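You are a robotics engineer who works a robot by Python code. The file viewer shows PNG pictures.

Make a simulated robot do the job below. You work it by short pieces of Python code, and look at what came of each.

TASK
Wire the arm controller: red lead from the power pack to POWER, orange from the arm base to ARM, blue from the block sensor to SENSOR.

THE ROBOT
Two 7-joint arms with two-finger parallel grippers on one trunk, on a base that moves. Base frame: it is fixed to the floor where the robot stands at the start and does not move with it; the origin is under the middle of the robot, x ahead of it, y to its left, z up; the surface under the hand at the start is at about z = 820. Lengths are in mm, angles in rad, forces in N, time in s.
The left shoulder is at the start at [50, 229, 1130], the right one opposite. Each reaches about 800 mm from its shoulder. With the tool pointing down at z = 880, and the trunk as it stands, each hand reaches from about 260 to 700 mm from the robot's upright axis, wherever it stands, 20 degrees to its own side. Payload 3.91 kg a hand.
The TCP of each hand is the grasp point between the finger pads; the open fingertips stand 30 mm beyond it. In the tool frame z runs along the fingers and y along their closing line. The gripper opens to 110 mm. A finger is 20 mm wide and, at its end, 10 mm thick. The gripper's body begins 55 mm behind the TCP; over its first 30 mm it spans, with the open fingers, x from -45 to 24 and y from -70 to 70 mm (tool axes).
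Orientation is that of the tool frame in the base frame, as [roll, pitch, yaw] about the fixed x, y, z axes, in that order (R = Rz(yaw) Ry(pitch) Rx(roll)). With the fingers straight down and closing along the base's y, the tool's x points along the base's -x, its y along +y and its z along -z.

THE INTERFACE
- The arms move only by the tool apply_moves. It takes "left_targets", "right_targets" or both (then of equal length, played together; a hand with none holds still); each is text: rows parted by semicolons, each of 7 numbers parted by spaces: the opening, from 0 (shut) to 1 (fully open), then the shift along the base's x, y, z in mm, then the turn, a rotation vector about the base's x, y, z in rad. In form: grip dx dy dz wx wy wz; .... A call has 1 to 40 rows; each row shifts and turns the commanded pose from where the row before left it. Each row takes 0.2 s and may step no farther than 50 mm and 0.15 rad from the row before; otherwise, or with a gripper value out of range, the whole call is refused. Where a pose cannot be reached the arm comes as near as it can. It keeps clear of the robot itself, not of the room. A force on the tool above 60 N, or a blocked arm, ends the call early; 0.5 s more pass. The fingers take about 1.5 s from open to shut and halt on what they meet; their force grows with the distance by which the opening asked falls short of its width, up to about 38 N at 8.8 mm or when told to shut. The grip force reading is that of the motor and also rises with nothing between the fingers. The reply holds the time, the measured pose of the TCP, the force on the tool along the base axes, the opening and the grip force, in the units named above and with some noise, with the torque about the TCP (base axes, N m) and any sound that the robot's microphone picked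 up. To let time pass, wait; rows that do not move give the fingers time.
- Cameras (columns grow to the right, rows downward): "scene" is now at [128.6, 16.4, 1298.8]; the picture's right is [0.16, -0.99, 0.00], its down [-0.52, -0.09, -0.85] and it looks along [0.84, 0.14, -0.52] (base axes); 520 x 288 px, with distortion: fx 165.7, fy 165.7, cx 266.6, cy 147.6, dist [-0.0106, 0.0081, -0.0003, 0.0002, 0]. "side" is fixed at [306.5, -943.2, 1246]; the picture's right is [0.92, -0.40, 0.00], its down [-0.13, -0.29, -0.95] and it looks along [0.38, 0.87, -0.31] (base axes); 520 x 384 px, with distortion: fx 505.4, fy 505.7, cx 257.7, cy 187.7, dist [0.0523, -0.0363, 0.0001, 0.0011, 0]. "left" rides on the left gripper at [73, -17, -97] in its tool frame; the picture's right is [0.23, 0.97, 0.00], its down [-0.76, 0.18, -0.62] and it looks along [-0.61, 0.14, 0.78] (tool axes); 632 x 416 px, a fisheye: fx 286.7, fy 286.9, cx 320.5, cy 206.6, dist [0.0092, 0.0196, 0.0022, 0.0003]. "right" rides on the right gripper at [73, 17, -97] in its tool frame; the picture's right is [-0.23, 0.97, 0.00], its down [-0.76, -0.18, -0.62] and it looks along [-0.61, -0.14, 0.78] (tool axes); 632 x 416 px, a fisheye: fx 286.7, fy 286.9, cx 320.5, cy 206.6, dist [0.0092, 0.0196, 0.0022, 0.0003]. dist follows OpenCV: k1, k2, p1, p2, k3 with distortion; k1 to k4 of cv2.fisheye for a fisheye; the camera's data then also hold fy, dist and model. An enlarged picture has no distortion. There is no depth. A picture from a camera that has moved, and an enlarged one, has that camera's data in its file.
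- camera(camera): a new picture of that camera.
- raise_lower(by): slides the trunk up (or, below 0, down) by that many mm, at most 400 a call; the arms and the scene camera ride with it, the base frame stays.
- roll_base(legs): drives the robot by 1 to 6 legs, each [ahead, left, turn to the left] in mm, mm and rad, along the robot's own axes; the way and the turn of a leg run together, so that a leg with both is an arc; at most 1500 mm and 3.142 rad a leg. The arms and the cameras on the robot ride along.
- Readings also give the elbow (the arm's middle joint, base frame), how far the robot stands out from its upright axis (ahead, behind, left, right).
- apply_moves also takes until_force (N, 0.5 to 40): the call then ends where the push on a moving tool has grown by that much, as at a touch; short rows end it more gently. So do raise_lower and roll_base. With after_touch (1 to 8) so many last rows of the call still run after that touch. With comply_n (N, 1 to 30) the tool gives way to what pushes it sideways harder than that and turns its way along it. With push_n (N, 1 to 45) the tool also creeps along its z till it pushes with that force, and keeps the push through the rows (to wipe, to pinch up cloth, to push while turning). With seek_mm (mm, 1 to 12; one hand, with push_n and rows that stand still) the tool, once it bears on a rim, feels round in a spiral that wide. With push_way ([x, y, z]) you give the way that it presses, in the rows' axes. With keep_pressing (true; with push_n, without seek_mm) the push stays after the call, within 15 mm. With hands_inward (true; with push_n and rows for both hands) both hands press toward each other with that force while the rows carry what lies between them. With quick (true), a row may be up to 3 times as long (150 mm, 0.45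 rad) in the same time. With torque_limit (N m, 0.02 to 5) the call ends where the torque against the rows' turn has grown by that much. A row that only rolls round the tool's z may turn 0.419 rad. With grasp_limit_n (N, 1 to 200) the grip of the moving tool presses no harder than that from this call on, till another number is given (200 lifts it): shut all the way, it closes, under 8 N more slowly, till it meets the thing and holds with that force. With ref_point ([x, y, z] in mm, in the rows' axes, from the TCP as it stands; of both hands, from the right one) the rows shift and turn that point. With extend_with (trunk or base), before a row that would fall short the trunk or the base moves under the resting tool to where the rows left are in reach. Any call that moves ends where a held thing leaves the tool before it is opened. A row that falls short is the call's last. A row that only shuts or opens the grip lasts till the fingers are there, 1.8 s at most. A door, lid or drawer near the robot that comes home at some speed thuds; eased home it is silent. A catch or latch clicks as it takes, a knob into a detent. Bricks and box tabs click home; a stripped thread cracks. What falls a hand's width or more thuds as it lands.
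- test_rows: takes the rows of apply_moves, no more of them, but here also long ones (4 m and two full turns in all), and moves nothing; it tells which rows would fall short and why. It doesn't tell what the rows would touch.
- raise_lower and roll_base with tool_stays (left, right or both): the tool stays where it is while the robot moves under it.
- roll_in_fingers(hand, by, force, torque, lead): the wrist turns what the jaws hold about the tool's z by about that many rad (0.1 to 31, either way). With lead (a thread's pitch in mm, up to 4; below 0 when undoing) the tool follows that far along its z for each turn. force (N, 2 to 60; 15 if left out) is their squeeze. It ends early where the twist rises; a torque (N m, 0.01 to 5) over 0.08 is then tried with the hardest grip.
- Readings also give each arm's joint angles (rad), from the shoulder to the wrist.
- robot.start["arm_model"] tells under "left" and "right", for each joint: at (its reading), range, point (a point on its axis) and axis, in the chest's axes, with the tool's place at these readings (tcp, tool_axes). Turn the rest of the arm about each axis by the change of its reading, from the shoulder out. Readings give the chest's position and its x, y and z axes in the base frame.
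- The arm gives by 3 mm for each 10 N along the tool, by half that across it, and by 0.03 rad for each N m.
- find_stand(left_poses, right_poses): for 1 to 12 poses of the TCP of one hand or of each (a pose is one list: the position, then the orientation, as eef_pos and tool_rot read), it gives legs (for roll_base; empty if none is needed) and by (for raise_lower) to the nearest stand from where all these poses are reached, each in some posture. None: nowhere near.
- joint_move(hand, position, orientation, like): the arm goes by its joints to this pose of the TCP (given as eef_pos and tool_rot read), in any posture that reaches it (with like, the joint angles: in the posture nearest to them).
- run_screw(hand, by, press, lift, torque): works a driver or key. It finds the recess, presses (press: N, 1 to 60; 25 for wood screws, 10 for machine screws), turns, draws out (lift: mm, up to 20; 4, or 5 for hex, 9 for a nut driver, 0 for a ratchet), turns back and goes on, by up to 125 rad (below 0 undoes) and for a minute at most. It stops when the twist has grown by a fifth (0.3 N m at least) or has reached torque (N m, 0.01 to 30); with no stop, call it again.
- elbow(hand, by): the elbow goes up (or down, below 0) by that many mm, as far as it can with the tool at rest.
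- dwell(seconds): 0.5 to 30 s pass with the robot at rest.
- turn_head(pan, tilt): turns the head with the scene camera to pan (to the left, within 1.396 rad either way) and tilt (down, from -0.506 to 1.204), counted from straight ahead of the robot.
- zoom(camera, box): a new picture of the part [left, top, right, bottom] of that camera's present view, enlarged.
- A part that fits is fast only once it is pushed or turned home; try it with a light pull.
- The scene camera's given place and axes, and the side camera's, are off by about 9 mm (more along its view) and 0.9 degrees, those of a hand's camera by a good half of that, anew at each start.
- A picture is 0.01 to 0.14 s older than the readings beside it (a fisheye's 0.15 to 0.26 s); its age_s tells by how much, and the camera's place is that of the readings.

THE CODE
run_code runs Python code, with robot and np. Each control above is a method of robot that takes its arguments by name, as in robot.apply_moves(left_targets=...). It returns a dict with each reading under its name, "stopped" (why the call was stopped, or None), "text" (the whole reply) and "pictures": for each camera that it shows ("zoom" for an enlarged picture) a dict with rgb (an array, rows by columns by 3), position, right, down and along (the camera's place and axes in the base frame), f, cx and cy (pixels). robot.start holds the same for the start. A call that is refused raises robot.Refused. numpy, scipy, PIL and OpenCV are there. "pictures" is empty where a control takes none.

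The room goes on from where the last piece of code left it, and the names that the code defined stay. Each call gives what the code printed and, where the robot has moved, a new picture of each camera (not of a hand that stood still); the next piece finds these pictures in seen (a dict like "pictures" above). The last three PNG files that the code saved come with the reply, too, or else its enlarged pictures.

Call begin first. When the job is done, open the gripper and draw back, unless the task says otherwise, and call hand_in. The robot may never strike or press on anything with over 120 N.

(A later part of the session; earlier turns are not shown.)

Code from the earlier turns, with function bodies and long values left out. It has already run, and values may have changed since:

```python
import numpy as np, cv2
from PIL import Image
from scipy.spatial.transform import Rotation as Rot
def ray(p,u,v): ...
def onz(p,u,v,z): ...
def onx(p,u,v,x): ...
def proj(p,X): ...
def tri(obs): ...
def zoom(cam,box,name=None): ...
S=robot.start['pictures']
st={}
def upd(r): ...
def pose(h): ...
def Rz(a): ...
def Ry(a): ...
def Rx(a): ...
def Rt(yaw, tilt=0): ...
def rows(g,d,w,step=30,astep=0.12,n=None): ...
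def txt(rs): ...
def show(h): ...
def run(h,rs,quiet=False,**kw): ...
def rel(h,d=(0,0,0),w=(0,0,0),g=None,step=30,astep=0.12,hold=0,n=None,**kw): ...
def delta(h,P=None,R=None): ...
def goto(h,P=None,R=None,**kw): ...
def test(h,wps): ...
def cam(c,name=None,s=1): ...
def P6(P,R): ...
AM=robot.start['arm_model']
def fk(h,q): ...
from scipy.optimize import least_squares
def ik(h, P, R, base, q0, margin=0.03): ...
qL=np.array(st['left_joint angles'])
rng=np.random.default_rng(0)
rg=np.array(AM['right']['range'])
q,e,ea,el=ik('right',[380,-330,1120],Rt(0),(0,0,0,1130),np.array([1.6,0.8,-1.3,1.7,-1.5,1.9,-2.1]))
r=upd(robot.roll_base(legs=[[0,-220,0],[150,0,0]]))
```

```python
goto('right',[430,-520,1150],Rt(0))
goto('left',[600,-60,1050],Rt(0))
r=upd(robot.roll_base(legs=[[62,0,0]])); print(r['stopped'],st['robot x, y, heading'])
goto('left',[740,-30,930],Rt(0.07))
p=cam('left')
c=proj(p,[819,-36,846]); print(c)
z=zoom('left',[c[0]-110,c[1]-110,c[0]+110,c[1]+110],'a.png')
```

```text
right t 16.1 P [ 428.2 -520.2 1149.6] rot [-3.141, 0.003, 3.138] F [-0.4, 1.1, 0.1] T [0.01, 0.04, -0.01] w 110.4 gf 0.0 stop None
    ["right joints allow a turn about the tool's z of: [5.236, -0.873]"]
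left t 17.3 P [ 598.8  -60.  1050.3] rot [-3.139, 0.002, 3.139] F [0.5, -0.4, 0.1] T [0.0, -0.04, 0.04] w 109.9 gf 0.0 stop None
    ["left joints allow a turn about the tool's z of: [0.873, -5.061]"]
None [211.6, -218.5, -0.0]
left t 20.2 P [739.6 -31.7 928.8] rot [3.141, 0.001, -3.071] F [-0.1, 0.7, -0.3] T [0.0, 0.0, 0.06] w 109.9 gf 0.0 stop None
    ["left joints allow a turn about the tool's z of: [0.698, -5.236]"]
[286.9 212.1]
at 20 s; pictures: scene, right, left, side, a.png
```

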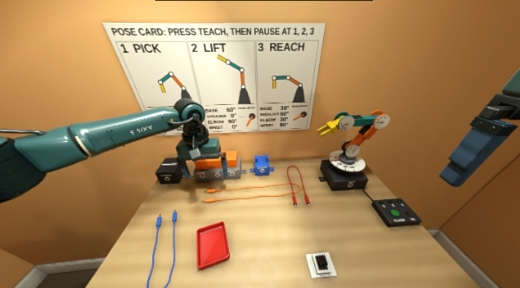

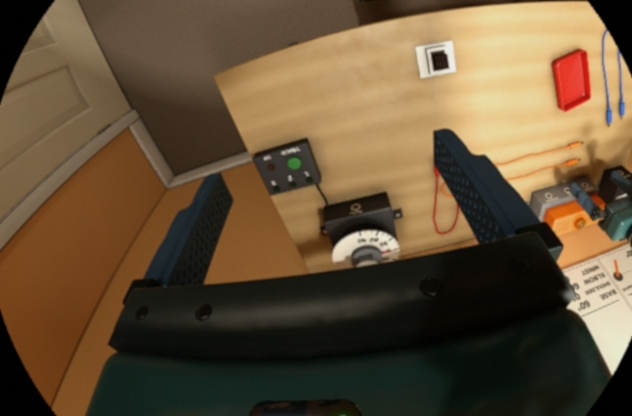

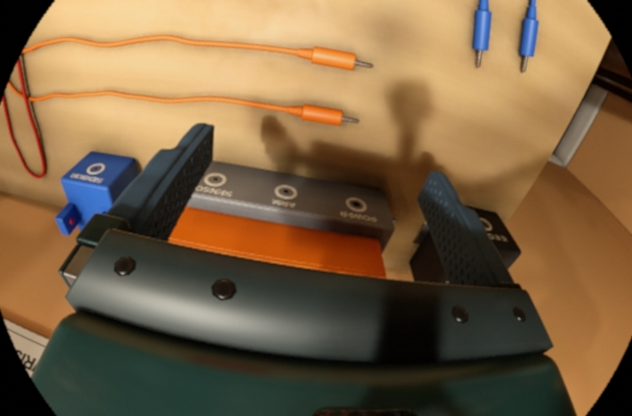

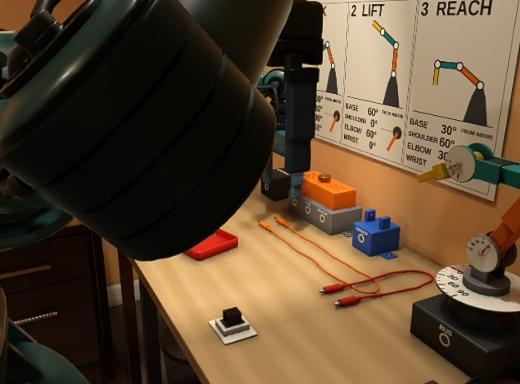

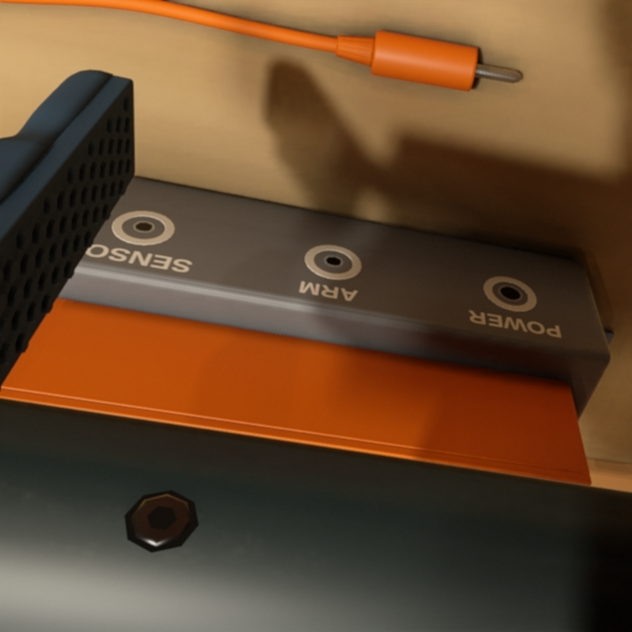

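```python
SK={'pack':np.array([796,150,846.]),'POWER':np.array([805,20,846.]),'ARM':np.array([809,-36,846.]),'SENS':np.array([813,-92,846.]),'sensor':np.array([830,-209,846.])}
def ring(z,X,dbg=False,maxd=14):
    im=z['rgb'].astype(np.float32); g=cv2.GaussianBlur(im.min(2)*0.5+im[...,1]*0.5,(0,0),1.2)
    c=proj(z,X); sc=z['f']/np.linalg.norm(X-z['position'])
    best=None
    for th in np.arange(25,230,6):
        cs,hi=cv2.findContours((g>th).astype(np.uint8),cv2.RETR_CCOMP,cv2.CHAIN_APPROX_NONE)
        for i,k in enumerate(cs):
            if len(k)<30 or hi[0][i][3]!=-1 or hi[0][i][2]==-1: continue
            (x,y),(a,b),an=cv2.fitEllipse(k)
            if not(13*sc<max(a,b)<20*sc) or np.hypot(x-c[0],y-c[1])>maxd*sc: continue
            t=np.radians(an);q=k[:,0,:]-[x,y];u=q@[np.cos(t),np.sin(t)];v=q@[-np.sin(t),np.cos(t)]
            res=np.std(np.hypot(u/a*2,v/b*2))
            if res<0.04 and(best is None or res<best[0]): best=(res,x,y,max(a,b)/sc)
    return best
OBS=[]
def survey(h,names,tag):
    p=cam(h); P,R=pose(h); out=[]
    for n in names:
        c=proj(p,SK[n])
        if not(45<c[0]<587 and 45<c[1]<300): continue
        z=zoom(h,[c[0]-45,c[1]-45,c[0]+45,c[1]+45])
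        b=ring(z,SK[n])
        if b: OBS.append((h,n,{k:v for k,v in z.items() if k!='rgb'},b[1],b[2],P,R,tag)); out.append((n,round(b[0],3),round(b[3],1)))
    print(tag,out)
survey('left',SK,0)
for i,(P,R) in enumerate([([740,110,930],Rt(0.07)),([735,100,900],Rt(0.07,0.5)),([735,-30,900],Rt(0.07,0.5)),([750,-140,900],Rt(0.07,0.5)),([750,-170,930],Rt(0.07)),([740,-100,950],Rt(0.8,0.1)),([730,60,950],Rt(0.8,0.1)),([740,-60,950],Rt(-0.5,0.1)),([740,90,950],Rt(-0.3,0.1))]):
    goto('left',P,R,hold=2,quiet=True); print(pose('left')[0],st['stopped'],end=' ')
    survey('left',SK,i+1)
for n in SK:
    o=[(x[2],x[3],x[4]) for x in OBS if x[1]==n]
    if len(o)>1: print(n,*tri(o))
```

```text
0 [('POWER', np.float64(0.006), np.float64(18.4)), ('ARM', np.float64(0.007), np.float64(18.0)), ('SENS', np.float64(0.009), np.float64(20.0))]
[741.1 111.2 930.7] None 1 []
[735.4  99.3 900. ] None 2 [('pack', np.float64(0.004), np.float64(19.4))]
[735.2 -29.2 901.9] None 3 [('POWER', np.float64(0.005), np.float64(18.6)), ('ARM', np.float64(0.005), np.float64(18.7))]
[ 750.6 -138.5  897.1] None 4 [('SENS', np.float64(0.005), np.float64(18.8))]
[ 747.8 -172.4  931.6] None 5 [('SENS', np.float64(0.007), np.float64(18.9)), ('sensor', np.float64(0.006), np.float64(19.5))]
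[740.7 -98.7 949.4] None 6 [('POWER', np.float64(0.012), np.float64(17.8)), ('ARM', np.float64(0.008), np.float64(17.8)), ('SENS', np.float64(0.007), np.float64(19.9))]
[729.9  58.  950.5] None 7 []
[740.4 -60.  950.4] None 8 [('ARM', np.float64(0.006), np.float64(18.5)), ('SENS', np.float64(0.006), np.float64(17.8)), ('sensor', np.float64(0.01), np.float64(19.8))]
[738.7  88.5 950.2] None 9 [('POWER', np.float64(0.008), np.float64(18.7))]
POWER [793.1  13.9 847.9] [0.8 1.1 1.  1.8]
ARM [798.8 -41.2 845.9] [0.7 0.4 1.3 1. ]
SENS [800.8 -96.7 848.7] [1.2 1.1 2.2 2.6 0.7]
sensor [ 818.4 -210.5  850.3] [0.3 0.3]
at 36 s; pictures: scene, left, side, 095_zoom.png, 096_zoom.png, 097_zoom.png
```

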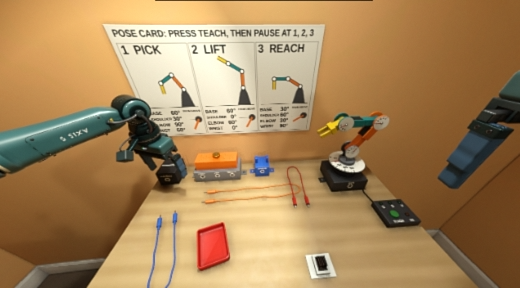

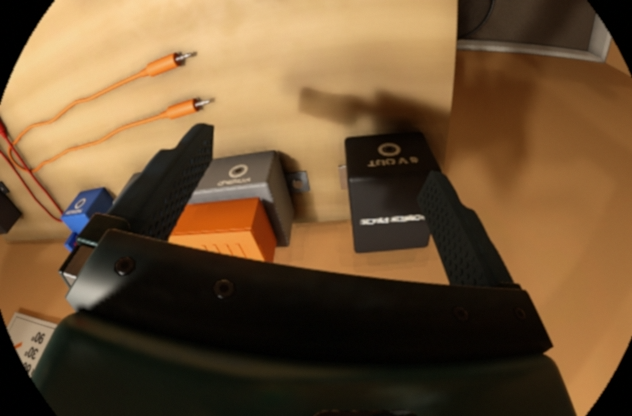

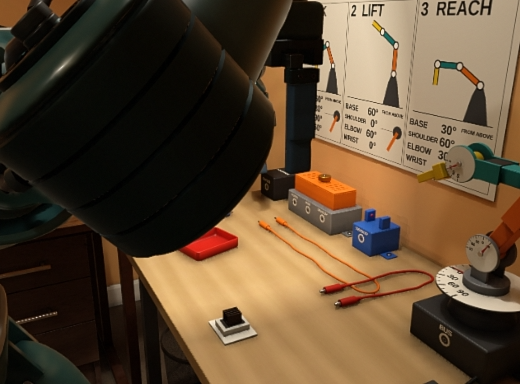

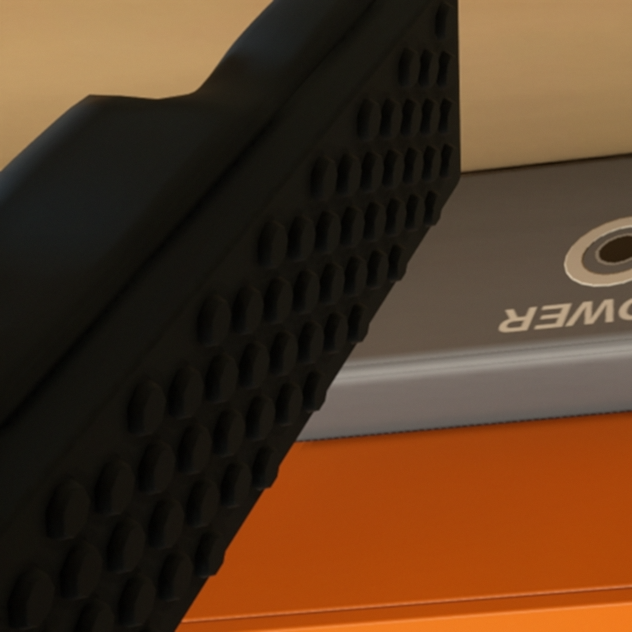

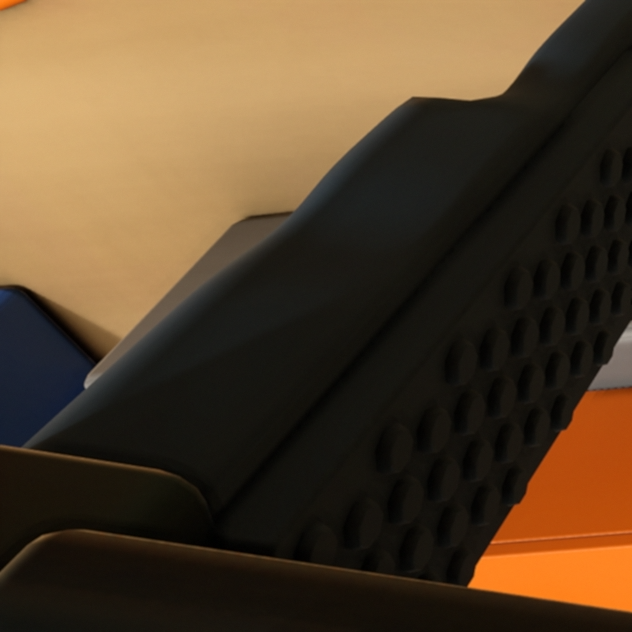

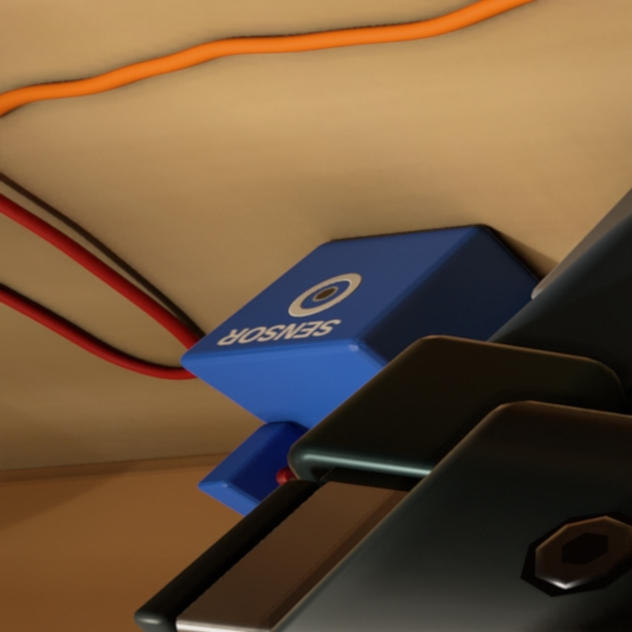

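```python
SK={'pack':np.array([783,143,847.]),'POWER':np.array([793,14,847.]),'ARM':np.array([797,-41,847.]),'SENS':np.array([801,-96,847.]),'sensor':np.array([818,-210,848.])}
OBS1=list(OBS)
views=[([730,110,950],Rt(-0.3,0.1)),([725,130,925],Rt(0.07)),([715,110,900],Rt(0.07,0.5)),([700,60,980],Rt(0.07,0.0)),([720,80,950],Rt(0.7,0.1)),([700,0,930],Rt(0.9,0.3)),([720,-60,960],Rt(1.3,0.2)),([715,-45,900],Rt(0.07,0.5)),([725,-50,920],Rt(0.07,0)),([690,-100,1000],Rt(0.07,0)),([730,-170,900],Rt(0.07,0.5)),([745,-205,920],Rt(0.07,0)),([730,-200,950],Rt(0.7,0.1)),([720,-130,950],Rt(-0.5,0.2))]
for i,(P,R) in enumerate(views):
    goto('left',P,R,hold=2,quiet=True)
    survey('left',SK,i+10)
def bundle(h,obs,names):
    def res(x,full=False):
        dR=Rot.from_rotvec(x[:3]/100).as_matrix();dt=x[3:6];out=[]
        for (_,n,z,u,v,P,R,tag) in obs:
            o,d=ray(z,u,v); o=o+R@dt; d=R@dR@R.T@d
            X=x[6+3*names.index(n):9+3*names.index(n)]
            e=(X-o)-d*((X-o)@d); out.append(e)
        if full: return np.array(out)
        return np.r_[np.ravel(out),x[:3]*0.3,x[3:6]*0.05]
    x0=np.r_[np.zeros(6),np.ravel([SK[n] for n in names])]
    s=least_squares(res,x0,loss='soft_l1',f_scale=0.7)
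    return s.x,res(s.x,True),np.sqrt(np.diag(np.linalg.inv(s.jac.T@s.jac)))
names=list(SK)
x,e,sd=bundle('left',OBS,names)
print(np.round(x[:6],2).tolist(),np.round(sd[:6],2).tolist());print(x[6:].reshape(-1,3)); print(sd[6:].reshape(-1,3))
for o,ee in zip(OBS,e): print(o[7],o[1],ee)
Image.fromarray(cam('left')['rgb']).save('a.png')
```

```text
10 [('pack', np.float64(0.006), np.float64(18.5)), ('POWER', np.float64(0.009), np.float64(19.0))]
11 [('pack', np.float64(0.006), np.float64(17.9))]
12 [('pack', np.float64(0.004), np.float64(18.1))]
13 [('pack', np.float64(0.007), np.float64(18.3)), ('POWER', np.float64(0.008), np.float64(18.6))]
14 [('pack', np.float64(0.007), np.float64(18.1)), ('ARM', np.float64(0.023), np.float64(13.5))]
15 [('pack', np.float64(0.008), np.float64(18.1)), ('POWER', np.float64(0.006), np.float64(19.9)), ('SENS', np.float64(0.019), np.float64(14.8))]
16 [('pack', np.float64(0.018), np.float64(18.0)), ('POWER', np.float64(0.012), np.float64(18.2))]
17 [('POWER', np.float64(0.005), np.float64(17.8)), ('ARM', np.float64(0.005), np.float64(17.5)), ('SENS', np.float64(0.006), np.float64(19.2))]
18 [('POWER', np.float64(0.006), np.float64(18.1)), ('ARM', np.float64(0.006), np.float64(17.4)), ('SENS', np.float64(0.006), np.float64(19.0))]
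19 [('POWER', np.float64(0.008), np.float64(18.4)), ('ARM', np.float64(0.008), np.float64(17.1)), ('SENS', np.float64(0.007), np.float64(17.7))]
20 [('SENS', np.float64(0.005), np.float64(18.1)), ('sensor', np.float64(0.005), np.float64(18.7))]
21 [('sensor', np.float64(0.005), np.float64(17.7))]
22 [('POWER', np.float64(0.015), np.float64(18.9)), ('ARM', np.float64(0.012), np.float64(18.1)), ('SENS', np.float64(0.009), np.float64(17.2)), ('sensor', np.float64(0.006), np.float64(19.7))]
23 [('POWER', np.float64(0.018), np.float64(13.1)), ('SENS', np.float64(0.006), np.float64(18.6)), ('sensor', np.float64(0.006), np.float64(17.3))]
[-0.61, -0.23, 0.0, -3.46, -2.31, 4.83] [0.48, 0.46, 0.31, 1.27, 1.34, 1.98]
[[ 781.6  136.3  847.3]
 [ 795.4   12.3  847. ]
 [ 799.4  -42.7  846.7]
 [ 803.6  -97.8  846.4]
 [ 821.4 -212.5  846.6]]
[[1.1 1.  1.8]
 [0.8 0.7 1.8]
 [0.9 0.7 1.7]
 [0.9 0.7 1.8]
 [1.2 0.8 2.1]]
0 POWER [ 0.2 -0.2  0.1]
0 ARM [-0.1  0.1 -0.1]
0 SENS [-0.4 -0.1 -0.3]
2 pack [-0.5  0.  -0.7]
3 POWER [0.1 0.  0.2]
3 ARM [0.1 0.1 0.1]
4 SENS [-0.4  0.2 -0.5]
5 SENS [-0.  -1.3 -0.8]
5 sensor [-0.4 -1.1 -0.2]
6 POWER [ 0.9 -0.3  0.1]
6 ARM [ 0.8 -0.2  0.3]
6 SENS [ 0.8 -0.2  0.4]
8 ARM [-0.1  0.7 -0.1]
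8 SENS [ 0.2  0.9 -0.1]
8 sensor [0.5 0.4 0.1]
9 POWER [-0.6  0.2 -0.5]
10 pack [-0.4  1.2 -0.2]
10 POWER [ 0.   0.9 -0.5]
11 pack [ 0.7 -0.5  0.4]
12 pack [-0.   0.6  0.3]
13 pack [ 1.9 -2.   0.4]
13 POWER [ 1.5 -0.8  1.1]
14 pack [ 0.2 -0.4 -0.1]
14 ARM [-0.4  0.1 -0.3]
15 pack [-0.2  0.  -0.1]
15 POWER [-0.4  0.3 -0.2]
15 SENS [-0.1 -0.2 -0.1]
16 pack [-1.3  0.3  0. ]
16 POWER [-1.3  0.5 -0.1]
17 POWER [ 0.5 -0.7  0.3]
17 ARM [ 0.3 -0.8  0.4]
17 SENS [ 0.1 -1.   0.5]
18 POWER [-0.1  0.1 -0. ]
18 ARM [-0.   0.3  0. ]
18 SENS [0.2 0.3 0.1]
19 POWER [-0.  -0.4 -0.3]
19 ARM [ 0.  -0.3 -0.1]
19 SENS [ 0.2 -0.6  0.1]
20 SENS [-0.2  1.3  0.9]
20 sensor [0.3 0.9 0.5]
21 sensor [-0.1 -0.5 -0.2]
22 POWER [-0.3 -0.  -0.2]
22 ARM [-0.3  0.  -0.2]
22 SENS [-0.1  0.1  0. ]
22 sensor [0.1 0.3 0.1]
23 POWER [0.  0.4 0.3]
23 SENS [-0.3  0.5 -0.2]
23 sensor [-0.4 -0.1 -0.4]
at 58 s; pictures: scene, left, side, a.png
```

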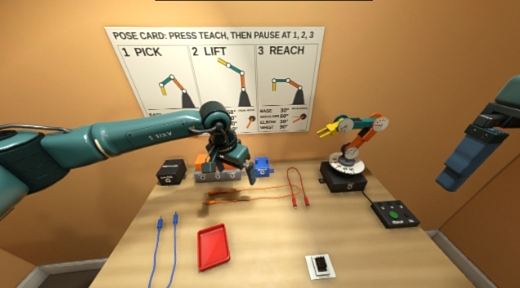

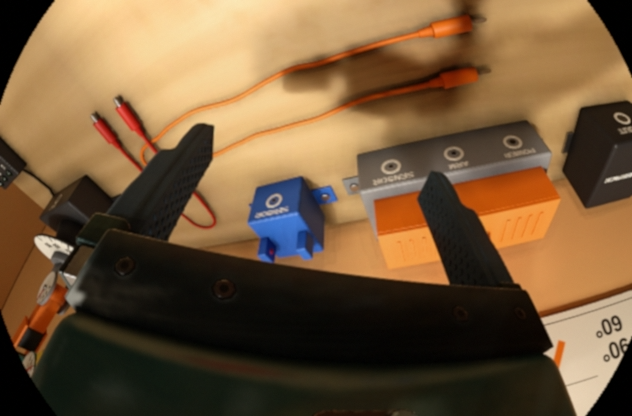

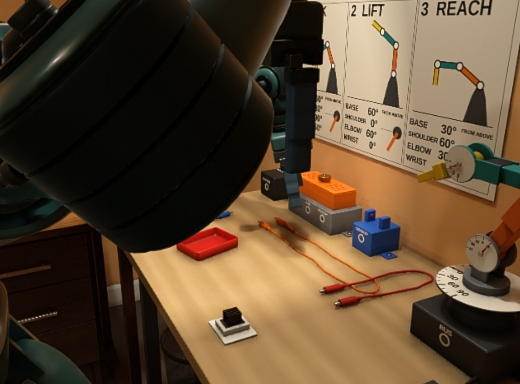

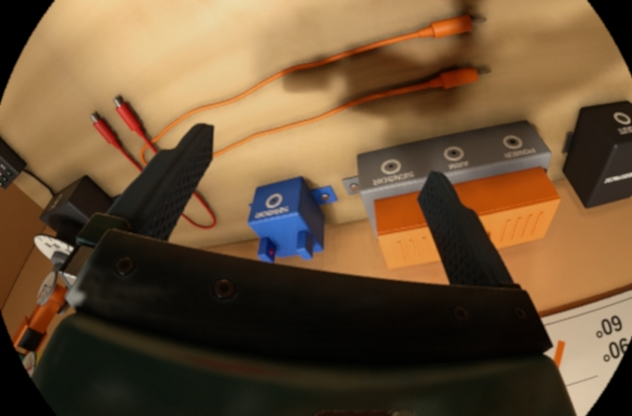

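```python
CAL={'left':x[:6].copy(),'right':np.zeros(6)}
for i,n in enumerate(names): SK[n]=x[6+3*i:9+3*i].copy()
YAW=0.074
def cor(p,h):
    P,R=pose(h); c=CAL[h]; M=R@Rot.from_rotvec(c[:3]/100).as_matrix()@R.T
    q=dict(p); q['position']=np.array(p['position'])+R@c[3:6]
    for k in('right','down','along'): q[k]=M@np.array(p[k])
    q['P']=P;q['R']=R
    return q
def hcam(h): return cor(cam(h),h)
def hzoom(h,X,half=55,name=None):
    p=hcam(h); c=proj(p,X); c=np.clip(c,[half,half],[632-half,416-half])
    z=cor(zoom(h,[c[0]-half,c[1]-half,c[0]+half,c[1]+half]),h)
    if name: Image.fromarray(z['rgb']).save(name)
    return z
def projN(p,X):
    X=X-p['position']; c=np.stack([X@p['right'],X@p['down'],X@p['along']],-1)
    fx=p['f'];fy=p.get('fy',fx);m=p.get('model')
    if m=='fisheye':
        r=np.hypot(c[...,0],c[...,1])+1e-9;t=np.arctan2(r,c[...,2]);k=p['dist']
        td=t*(1+k[0]*t**2+k[1]*t**4+k[2]*t**6+k[3]*t**8)
        return p['cx']+fx*td*c[...,0]/r,p['cy']+fy*td*c[...,1]/r
    x,y=c[...,0]/c[...,2],c[...,1]/c[...,2]
    if m=='radial':
        k1,k2,p1,p2,k3=p['dist'];r2=x*x+y*y;s=1+k1*r2+k2*r2*r2; x,y=x*s,y*s
    return p['cx']+fx*x,p['cy']+fy*y
def top(p,xr,yr,z,s=4,name=None,grid=20):
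    # map: up=+x, left=+y
    xs=np.arange(xr[1],xr[0],-1/s);ys=np.arange(yr[1],yr[0],-1/s)
    Y,X=np.meshgrid(ys,xs);u,v=projN(p,np.stack([X,Y,np.full_like(X,z)],-1))
    im=cv2.remap(p['rgb'],u.astype(np.float32),v.astype(np.float32),cv2.INTER_CUBIC)
    im=np.ascontiguousarray(im)
    if grid:
        ov=im.copy()
        for gx in range(int(np.ceil(xr[0]/grid))*grid,int(xr[1])+1,grid):
            r_=int(round((xr[1]-gx)*s));cv2.line(ov,(0,r_),(im.shape[1],r_),(0,255,255),1);cv2.putText(im,str(gx),(2,r_-2),0,0.4,(255,255,255),1);cv2.putText(ov,str(gx),(2,r_-2),0,0.4,(255,255,255),1)
        for gy in range(int(np.ceil(yr[0]/grid))*grid,int(yr[1])+1,grid):
            c_=int(round((yr[1]-gy)*s));cv2.line(ov,(c_,0),(c_,im.shape[0]),(0,255,255),1);cv2.putText(im,str(gy),(c_+2,12),0,0.4,(255,255,255),1);cv2.putText(ov,str(gy),(c_+2,12),0,0.4,(255,255,255),1)
        im=cv2.addWeighted(im,0.7,ov,0.3,0)
    if name: Image.fromarray(im).save(name)
    return im
def mark(z,pts,name=None,col=(0,255,0),im=None):
    im=np.ascontiguousarray(z['rgb']).copy() if im is None else im
    for X in pts:
        c=proj(z,X); cv2.drawMarker(im,(int(round(c[0])),int(round(c[1]))),col,cv2.MARKER_CROSS,10,1)
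    if name: Image.fromarray(im).save(name)
    return im
goto('left',[640,-220,900],Rt(YAW),g=0.13,hold=6)
P,R=pose('left'); w=st['left_grip_width']
z=hzoom('left',P+R@[0,0,20],60)
mark(z,[P+R@[a,b*w/2,c] for a in(-10,10) for b in(-1,1) for c in (30,0)],'a.png')
goto('left',[640,-220,860],Rt(YAW),hold=2)
rel('left',[0,0,-16],step=1,until_force=3)
r=upd(robot.dwell(seconds=0.6)); show('left')
rel('left',[0,0,40])
```

```text
left t 60.8 P [ 639.4 -222.   901.4] rot [3.139, 0.002, -3.069] F [0.0, 0.1, 0.0] T [-0.02, 0.0, 0.0] w 14.8 gf 0.1 stop None
    ["left joints allow a turn about the tool's z of: [1.222, -4.712]"]
left t 61.7 P [ 639.6 -217.9  858.4] rot [-3.138, -0.001, -3.067] F [0.1, 0.0, 0.5] T [-0.02, 0.0, 0.04] w 14.8 gf 0.1 stop None
    ["left joints allow a turn about the tool's z of: [1.222, -4.887]"]
left t 64.6 P [ 639.6 -218.5  850.1] rot [-3.138, -0.001, -3.066] F [0.1, 0.4, -0.3] T [0.02, 0.0, -0.01] w 14.8 gf 0.1 stop stopped in row 12 (left hand): the force on the tool changed by as much as was asked; the commanded pose now lies on the row's line, as far along as the tool got
    ["left joints allow a turn about the tool's z of: [1.222, -4.887]", "stopped in row 12 (left hand): the force on the tool changed by as much as was asked; the commanded pose now lies on the row's line, as far along as the tool got"]
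left t 65.2 P [ 639.6 -218.5  850.1] rot [-3.138, -0.001, -3.066] F [-0.1, 0.1, -0.6] T [-0.04, 0.02, -0.01] w 14.8 gf 0.1 stop None
left t 66.0 P [ 639.1 -218.5  889.1] rot [-3.136, -0.001, -3.066] F [-0.2, 0.4, 0.0] T [0.02, -0.02, 0.02] w 14.8 gf 0.1 stop None
    ["left joints allow a turn about the tool's z of: [1.222, -4.887]"]
at 66 s; pictures: scene, left, side, a.png
```

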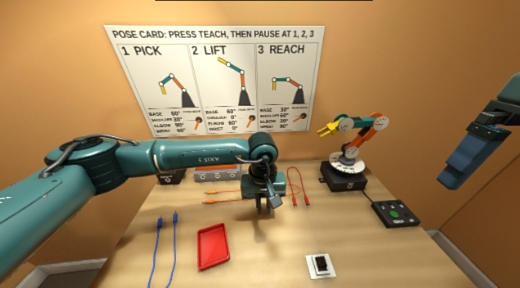

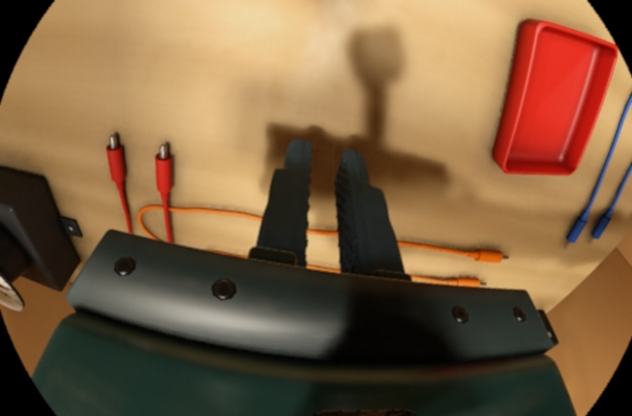

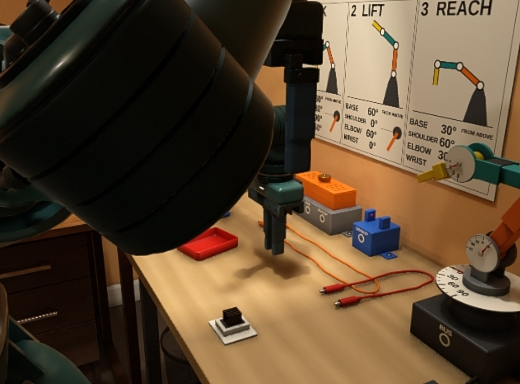

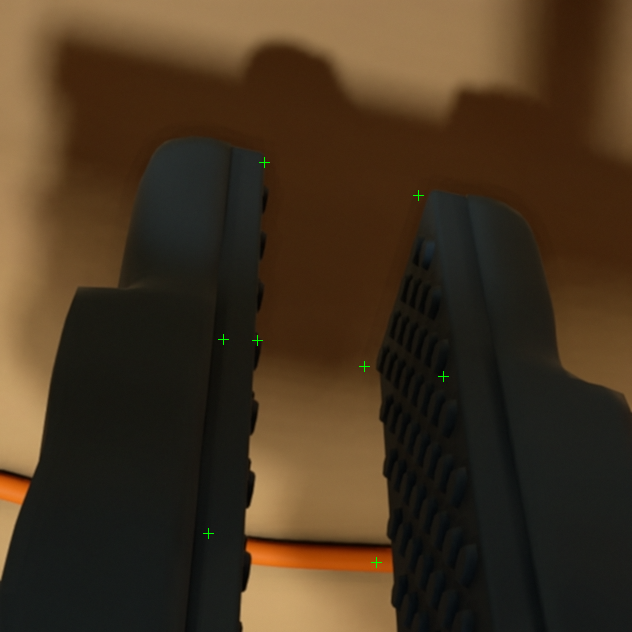

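```python
goto('left',[670,-325,910],Rt(0),g=0.5,hold=2)
z=hzoom('left',[695,-337,826],75,'b.png')
top(z,[650,750],[-390,-290],826.5,s=7,name='a.png',grid=10);
```

```text
left t 67.4 P [ 668.1 -324.5  911.4] rot [-3.142, -0.001, 3.141] F [1.0, 0.0, 0.1] T [-0.02, 0.0, 0.01] w 54.6 gf 0.1 stop None
    ["left joints allow a turn about the tool's z of: [1.047, -4.887]"]
at 67 s; pictures: scene, left, side, b.png, a.png
```

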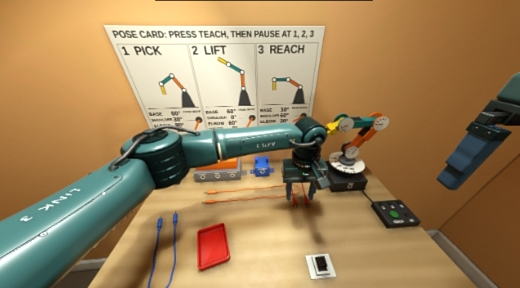

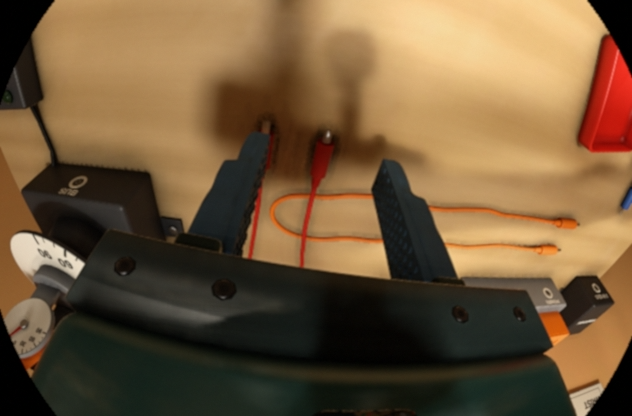

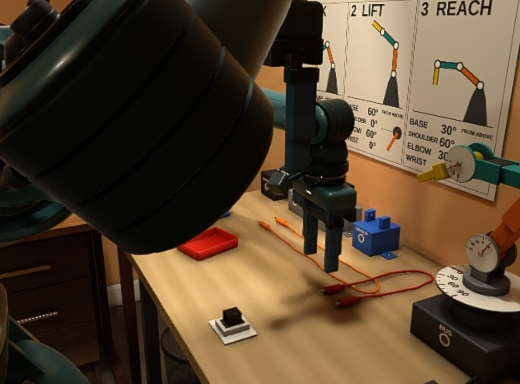

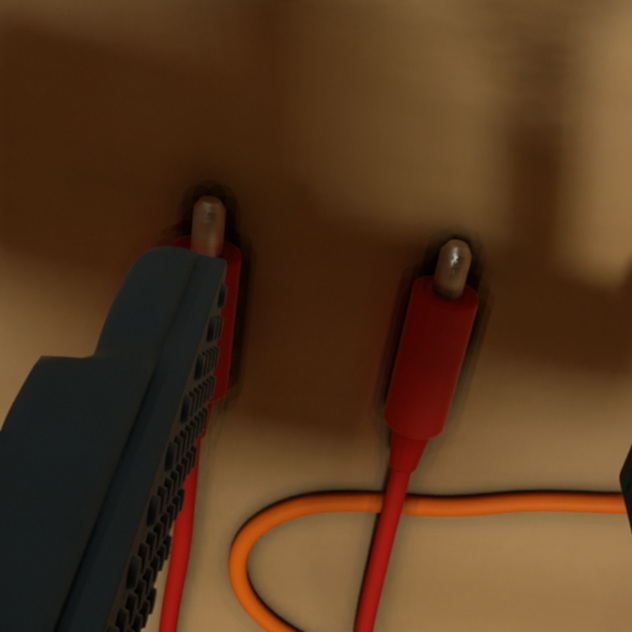

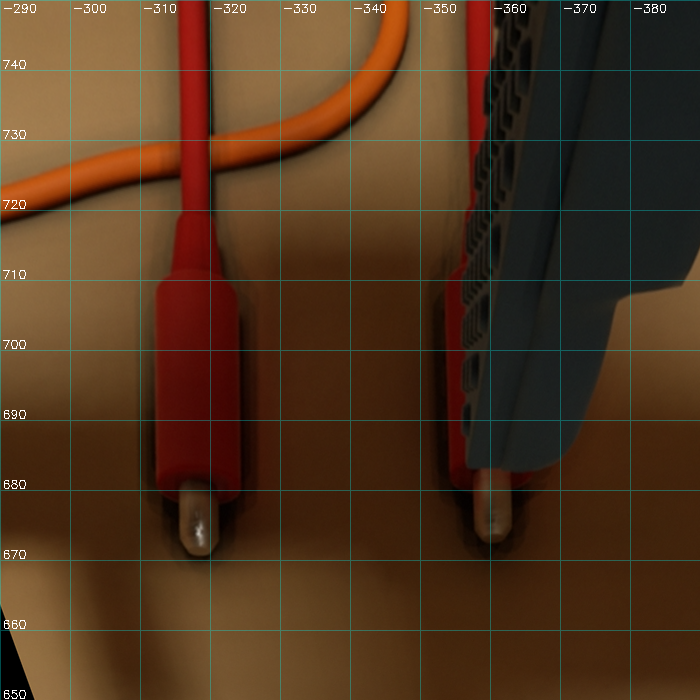

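```python
goto('left',[660,-290,900],Rt(0),g=0.3)
rel('left',w=[0,0,np.pi-0.02],astep=0.14)
goto('left',[697.5,-318.2,885],Rt(np.pi+0.005),hold=2)
z=hzoom('left',[695,-318,826],60,'b.png')
top(z,[650,750],[-370,-270],826,s=7,name='a.png',grid=10);
```

```text
left t 68.3 P [ 661.6 -289.2  898.7] rot [-3.142, -0.001, 3.141] F [-0.5, 1.0, 0.2] T [0.0, 0.0, -0.01] w 32.3 gf 0.1 stop None
    ["left joints allow a turn about the tool's z of: [1.047, -4.887]"]
left t 73.4 P [ 664.4 -289.9  899.4] rot [3.137, 0.0, -0.019] F [0.0, -0.1, 0.5] T [0.02, 0.01, 0.01] w 32.3 gf 0.1 stop None
    ["left joints allow a turn about the tool's z of: [4.189, -1.745]"]
left t 74.3 P [ 697.1 -317.4  885.7] rot [-3.137, 0.001, 0.009] F [-0.5, 0.5, 0.0] T [0.02, -0.01, -0.03] w 32.3 gf 0.1 stop None
    ["left joints allow a turn about the tool's z of: [4.189, -1.92]"]
at 74 s; pictures: scene, left, side, b.png, a.png
```

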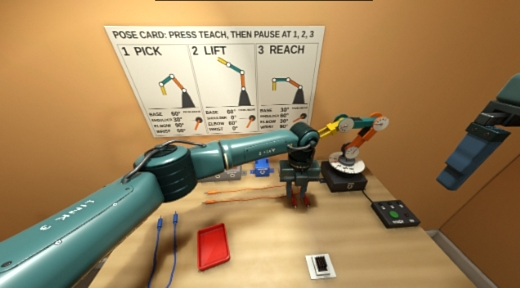

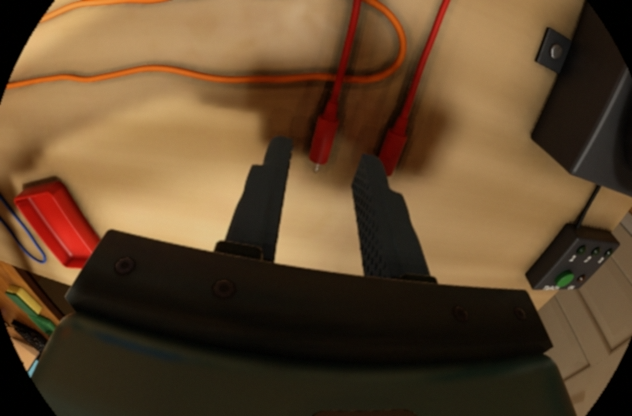

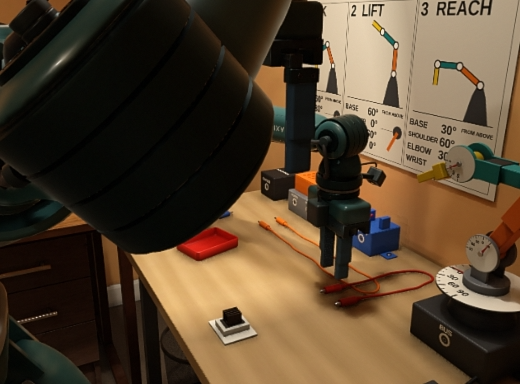

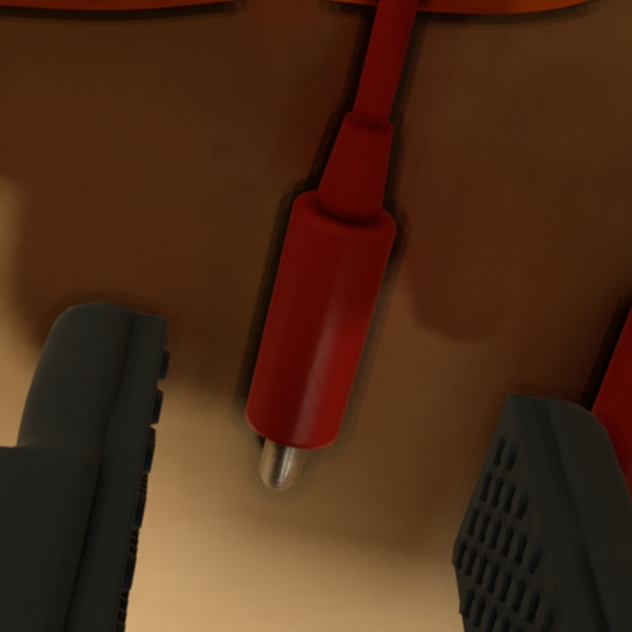

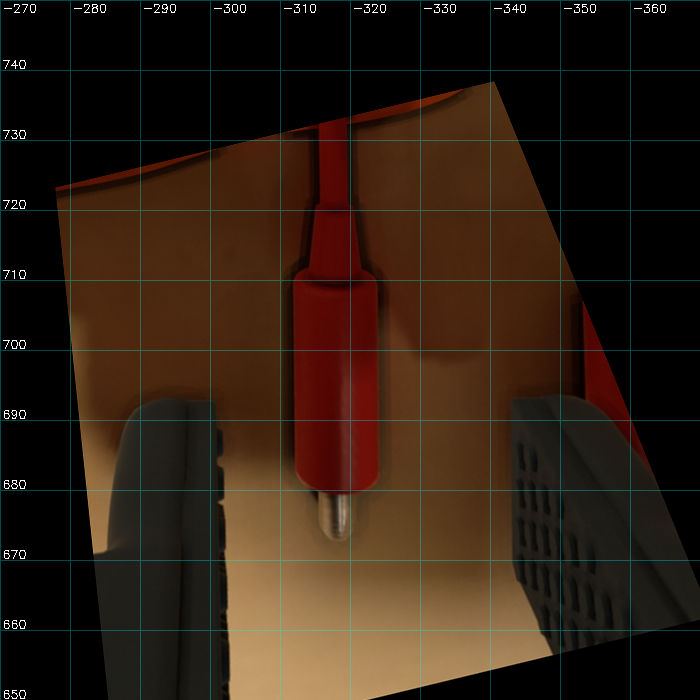

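```python
def fine(h,P,R,tol=0.5,it=3,**kw):
    for i in range(it):
        d,w=delta(h,P,R)
        if np.linalg.norm(d)<tol and np.linalg.norm(w)<0.005: break
        rel(h,d,w,hold=2,quiet=True,**kw)
        if st['stopped']: break
    show(h)
fine('left',[698.5,-318,858],Rt(np.pi+0.01))
goto('left',[698.5,-318,851.5],Rt(np.pi+0.01),step=2,until_force=4)
rel('left',g=0.0,hold=3)
z=hzoom('left',[695,-318,826],60,'a.png')
rel('left',[0,0,20],step=5,hold=2)
P,R=pose('left')
z=hzoom('left',P+R@[-5,0,25],60,'b.png')
```

```text
left t 76.5 P [ 698.4 -316.9  857.1] rot [-3.137, -0.001, 0.009] F [0.6, -1.2, 0.1] T [-0.01, 0.01, -0.02] w 32.3 gf 0.0 stop None
left t 77.5 P [ 697.8 -317.7  851.9] rot [3.138, 0.001, 0.007] F [-0.3, -0.2, 0.4] T [0.0, -0.02, -0.02] w 32.3 gf 0.0 stop None
    ["left joints allow a turn about the tool's z of: [4.189, -1.92]"]
left t 78.8 P [ 697.8 -317.6  851.8] rot [3.138, 0.001, 0.007] F [-0.1, 0.2, 0.9] T [-0.03, 0.0, -0.01] w 10.7 gf 38.3 stop None
    ["left joints allow a turn about the tool's z of: [4.189, -1.92]"]
left t 80.1 P [ 698.  -317.9  873.5] rot [3.138, 0.001, 0.007] F [0.0, -1.0, -0.1] T [0.0, 0.0, 0.0] w 10.7 gf 37.9 stop None
    ["left joints allow a turn about the tool's z of: [4.189, -1.92]"]
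at 80 s; pictures: scene, left, side, a.png, b.png
```

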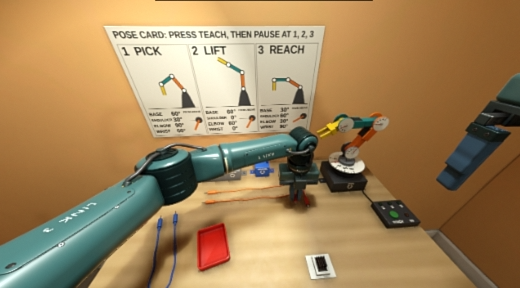

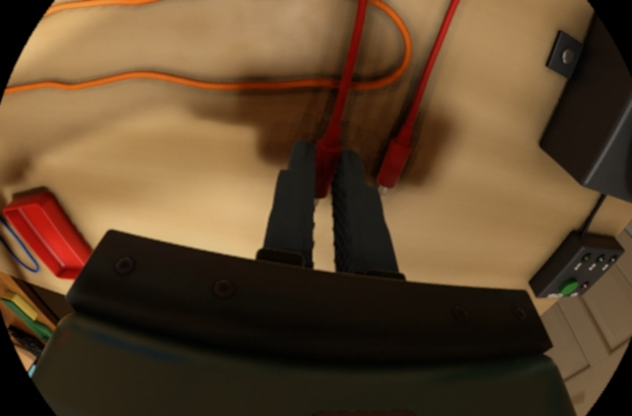

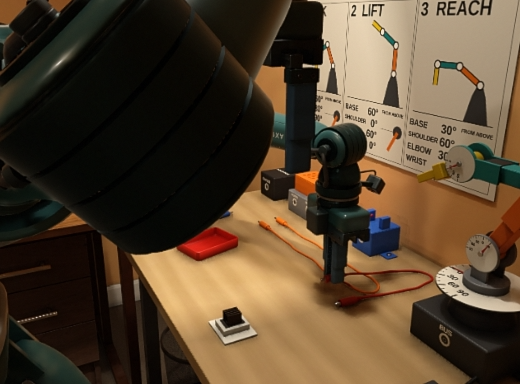

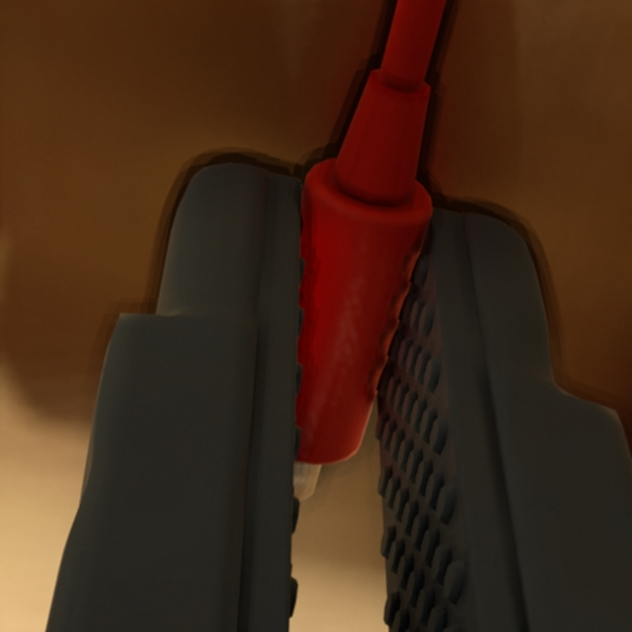

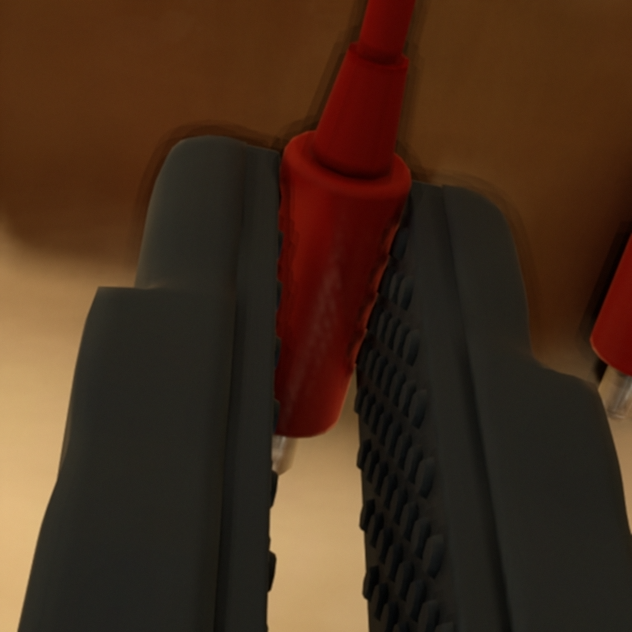

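```python
goto('left',[650,-290,930],Rt(np.pi),step=20)
goto('left',[630,-230,1040],Rt(2.3),step=20)
goto('left',[630,-130,1030],Rt(1.5),step=20,hold=2)
zoom('scene',[150,130,350,260],'a.png');
```

```text
left t 81.4 P [ 649.8 -290.   929.5] rot [-3.139, -0.005, -0.001] F [-0.4, 0.5, 0.7] T [0.01, 0.02, 0.0] w 10.7 gf 37.7 stop None
    ["left joints allow a turn about the tool's z of: [4.363, -1.571]"]
left t 83.7 P [ 630.  -231.5 1038.8] rot [-3.14, 0.004, -0.843] F [0.0, -0.1, -0.4] T [0.01, 0.01, 0.01] w 10.7 gf 38.4 stop None
    ["left joints allow a turn about the tool's z of: [3.491, -2.443]"]
left t 85.8 P [ 629.6 -127.8 1030. ] rot [3.139, -0.007, -1.636] F [0.0, 0.0, -0.6] T [-0.01, 0.0, 0.0] w 10.7 gf 38.0 stop None
    ["left joints allow a turn about the tool's z of: [2.618, -3.316]"]
at 86 s; pictures: scene, left, side, a.png
```

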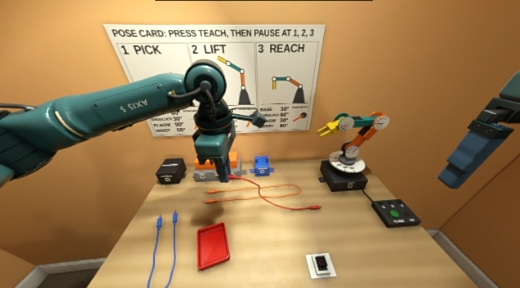

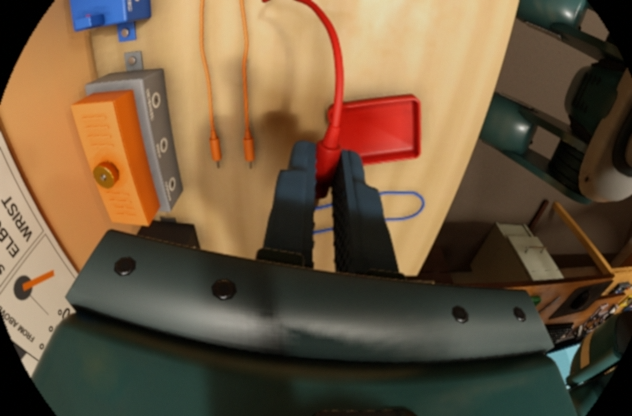

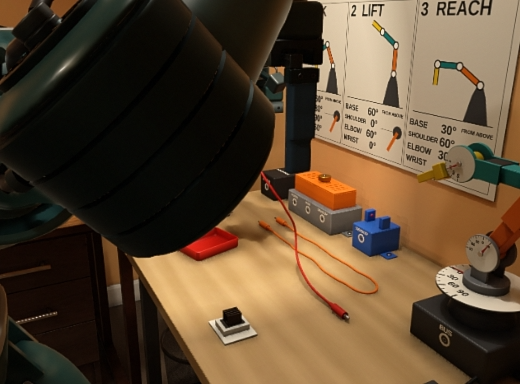

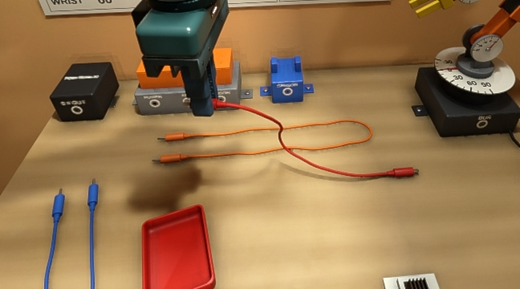

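```python
U=np.array([np.cos(YAW),np.sin(YAW),0]);V=np.array([-np.sin(YAW),np.cos(YAW),0]);Z=np.array([0,0,1.])
goto('left',[670,10,970],Rt(0.9),step=20)
goto('left',[715,128,900],Rt(YAW),step=20)
Pp=SK['pack']-U*(26+15)+Z*25.8
fine('left',Pp,Rt(YAW),step=10)
z=hzoom('left',SK['pack']-U*15,55,'a.png')
b=ring(z,SK['pack']);print(b,proj(z,SK['pack']))
p=hzoom('left',SK['pack'],110)
top(p,[740,860],[80,200],820,s=5,name='b.png',grid=10);
```

```text
left t 88.0 P [669.5   9.5 970.5] rot [-3.141, 0.002, -2.247] F [0.3, -0.1, -0.3] T [0.01, 0.01, -0.02] w 10.7 gf 37.7 stop None
    ["left joints allow a turn about the tool's z of: [1.571, -4.189]"]
left t 90.2 P [714.8 127.2 899.5] rot [-3.141, 0.002, -3.063] F [0.1, 0.5, -0.3] T [-0.01, 0.01, 0.02] w 10.7 gf 38.0 stop None
    ["left joints allow a turn about the tool's z of: [0.349, -5.585]"]
left t 93.1 P [742.3 135.2 874.5] rot [3.139, -0.004, -3.069] F [0.0, -0.4, -0.2] T [0.01, -0.03, 0.0] w 10.7 gf 37.6 stop None
None [284.  427.2]
at 93 s; pictures: scene, left, side, a.png, b.png
```

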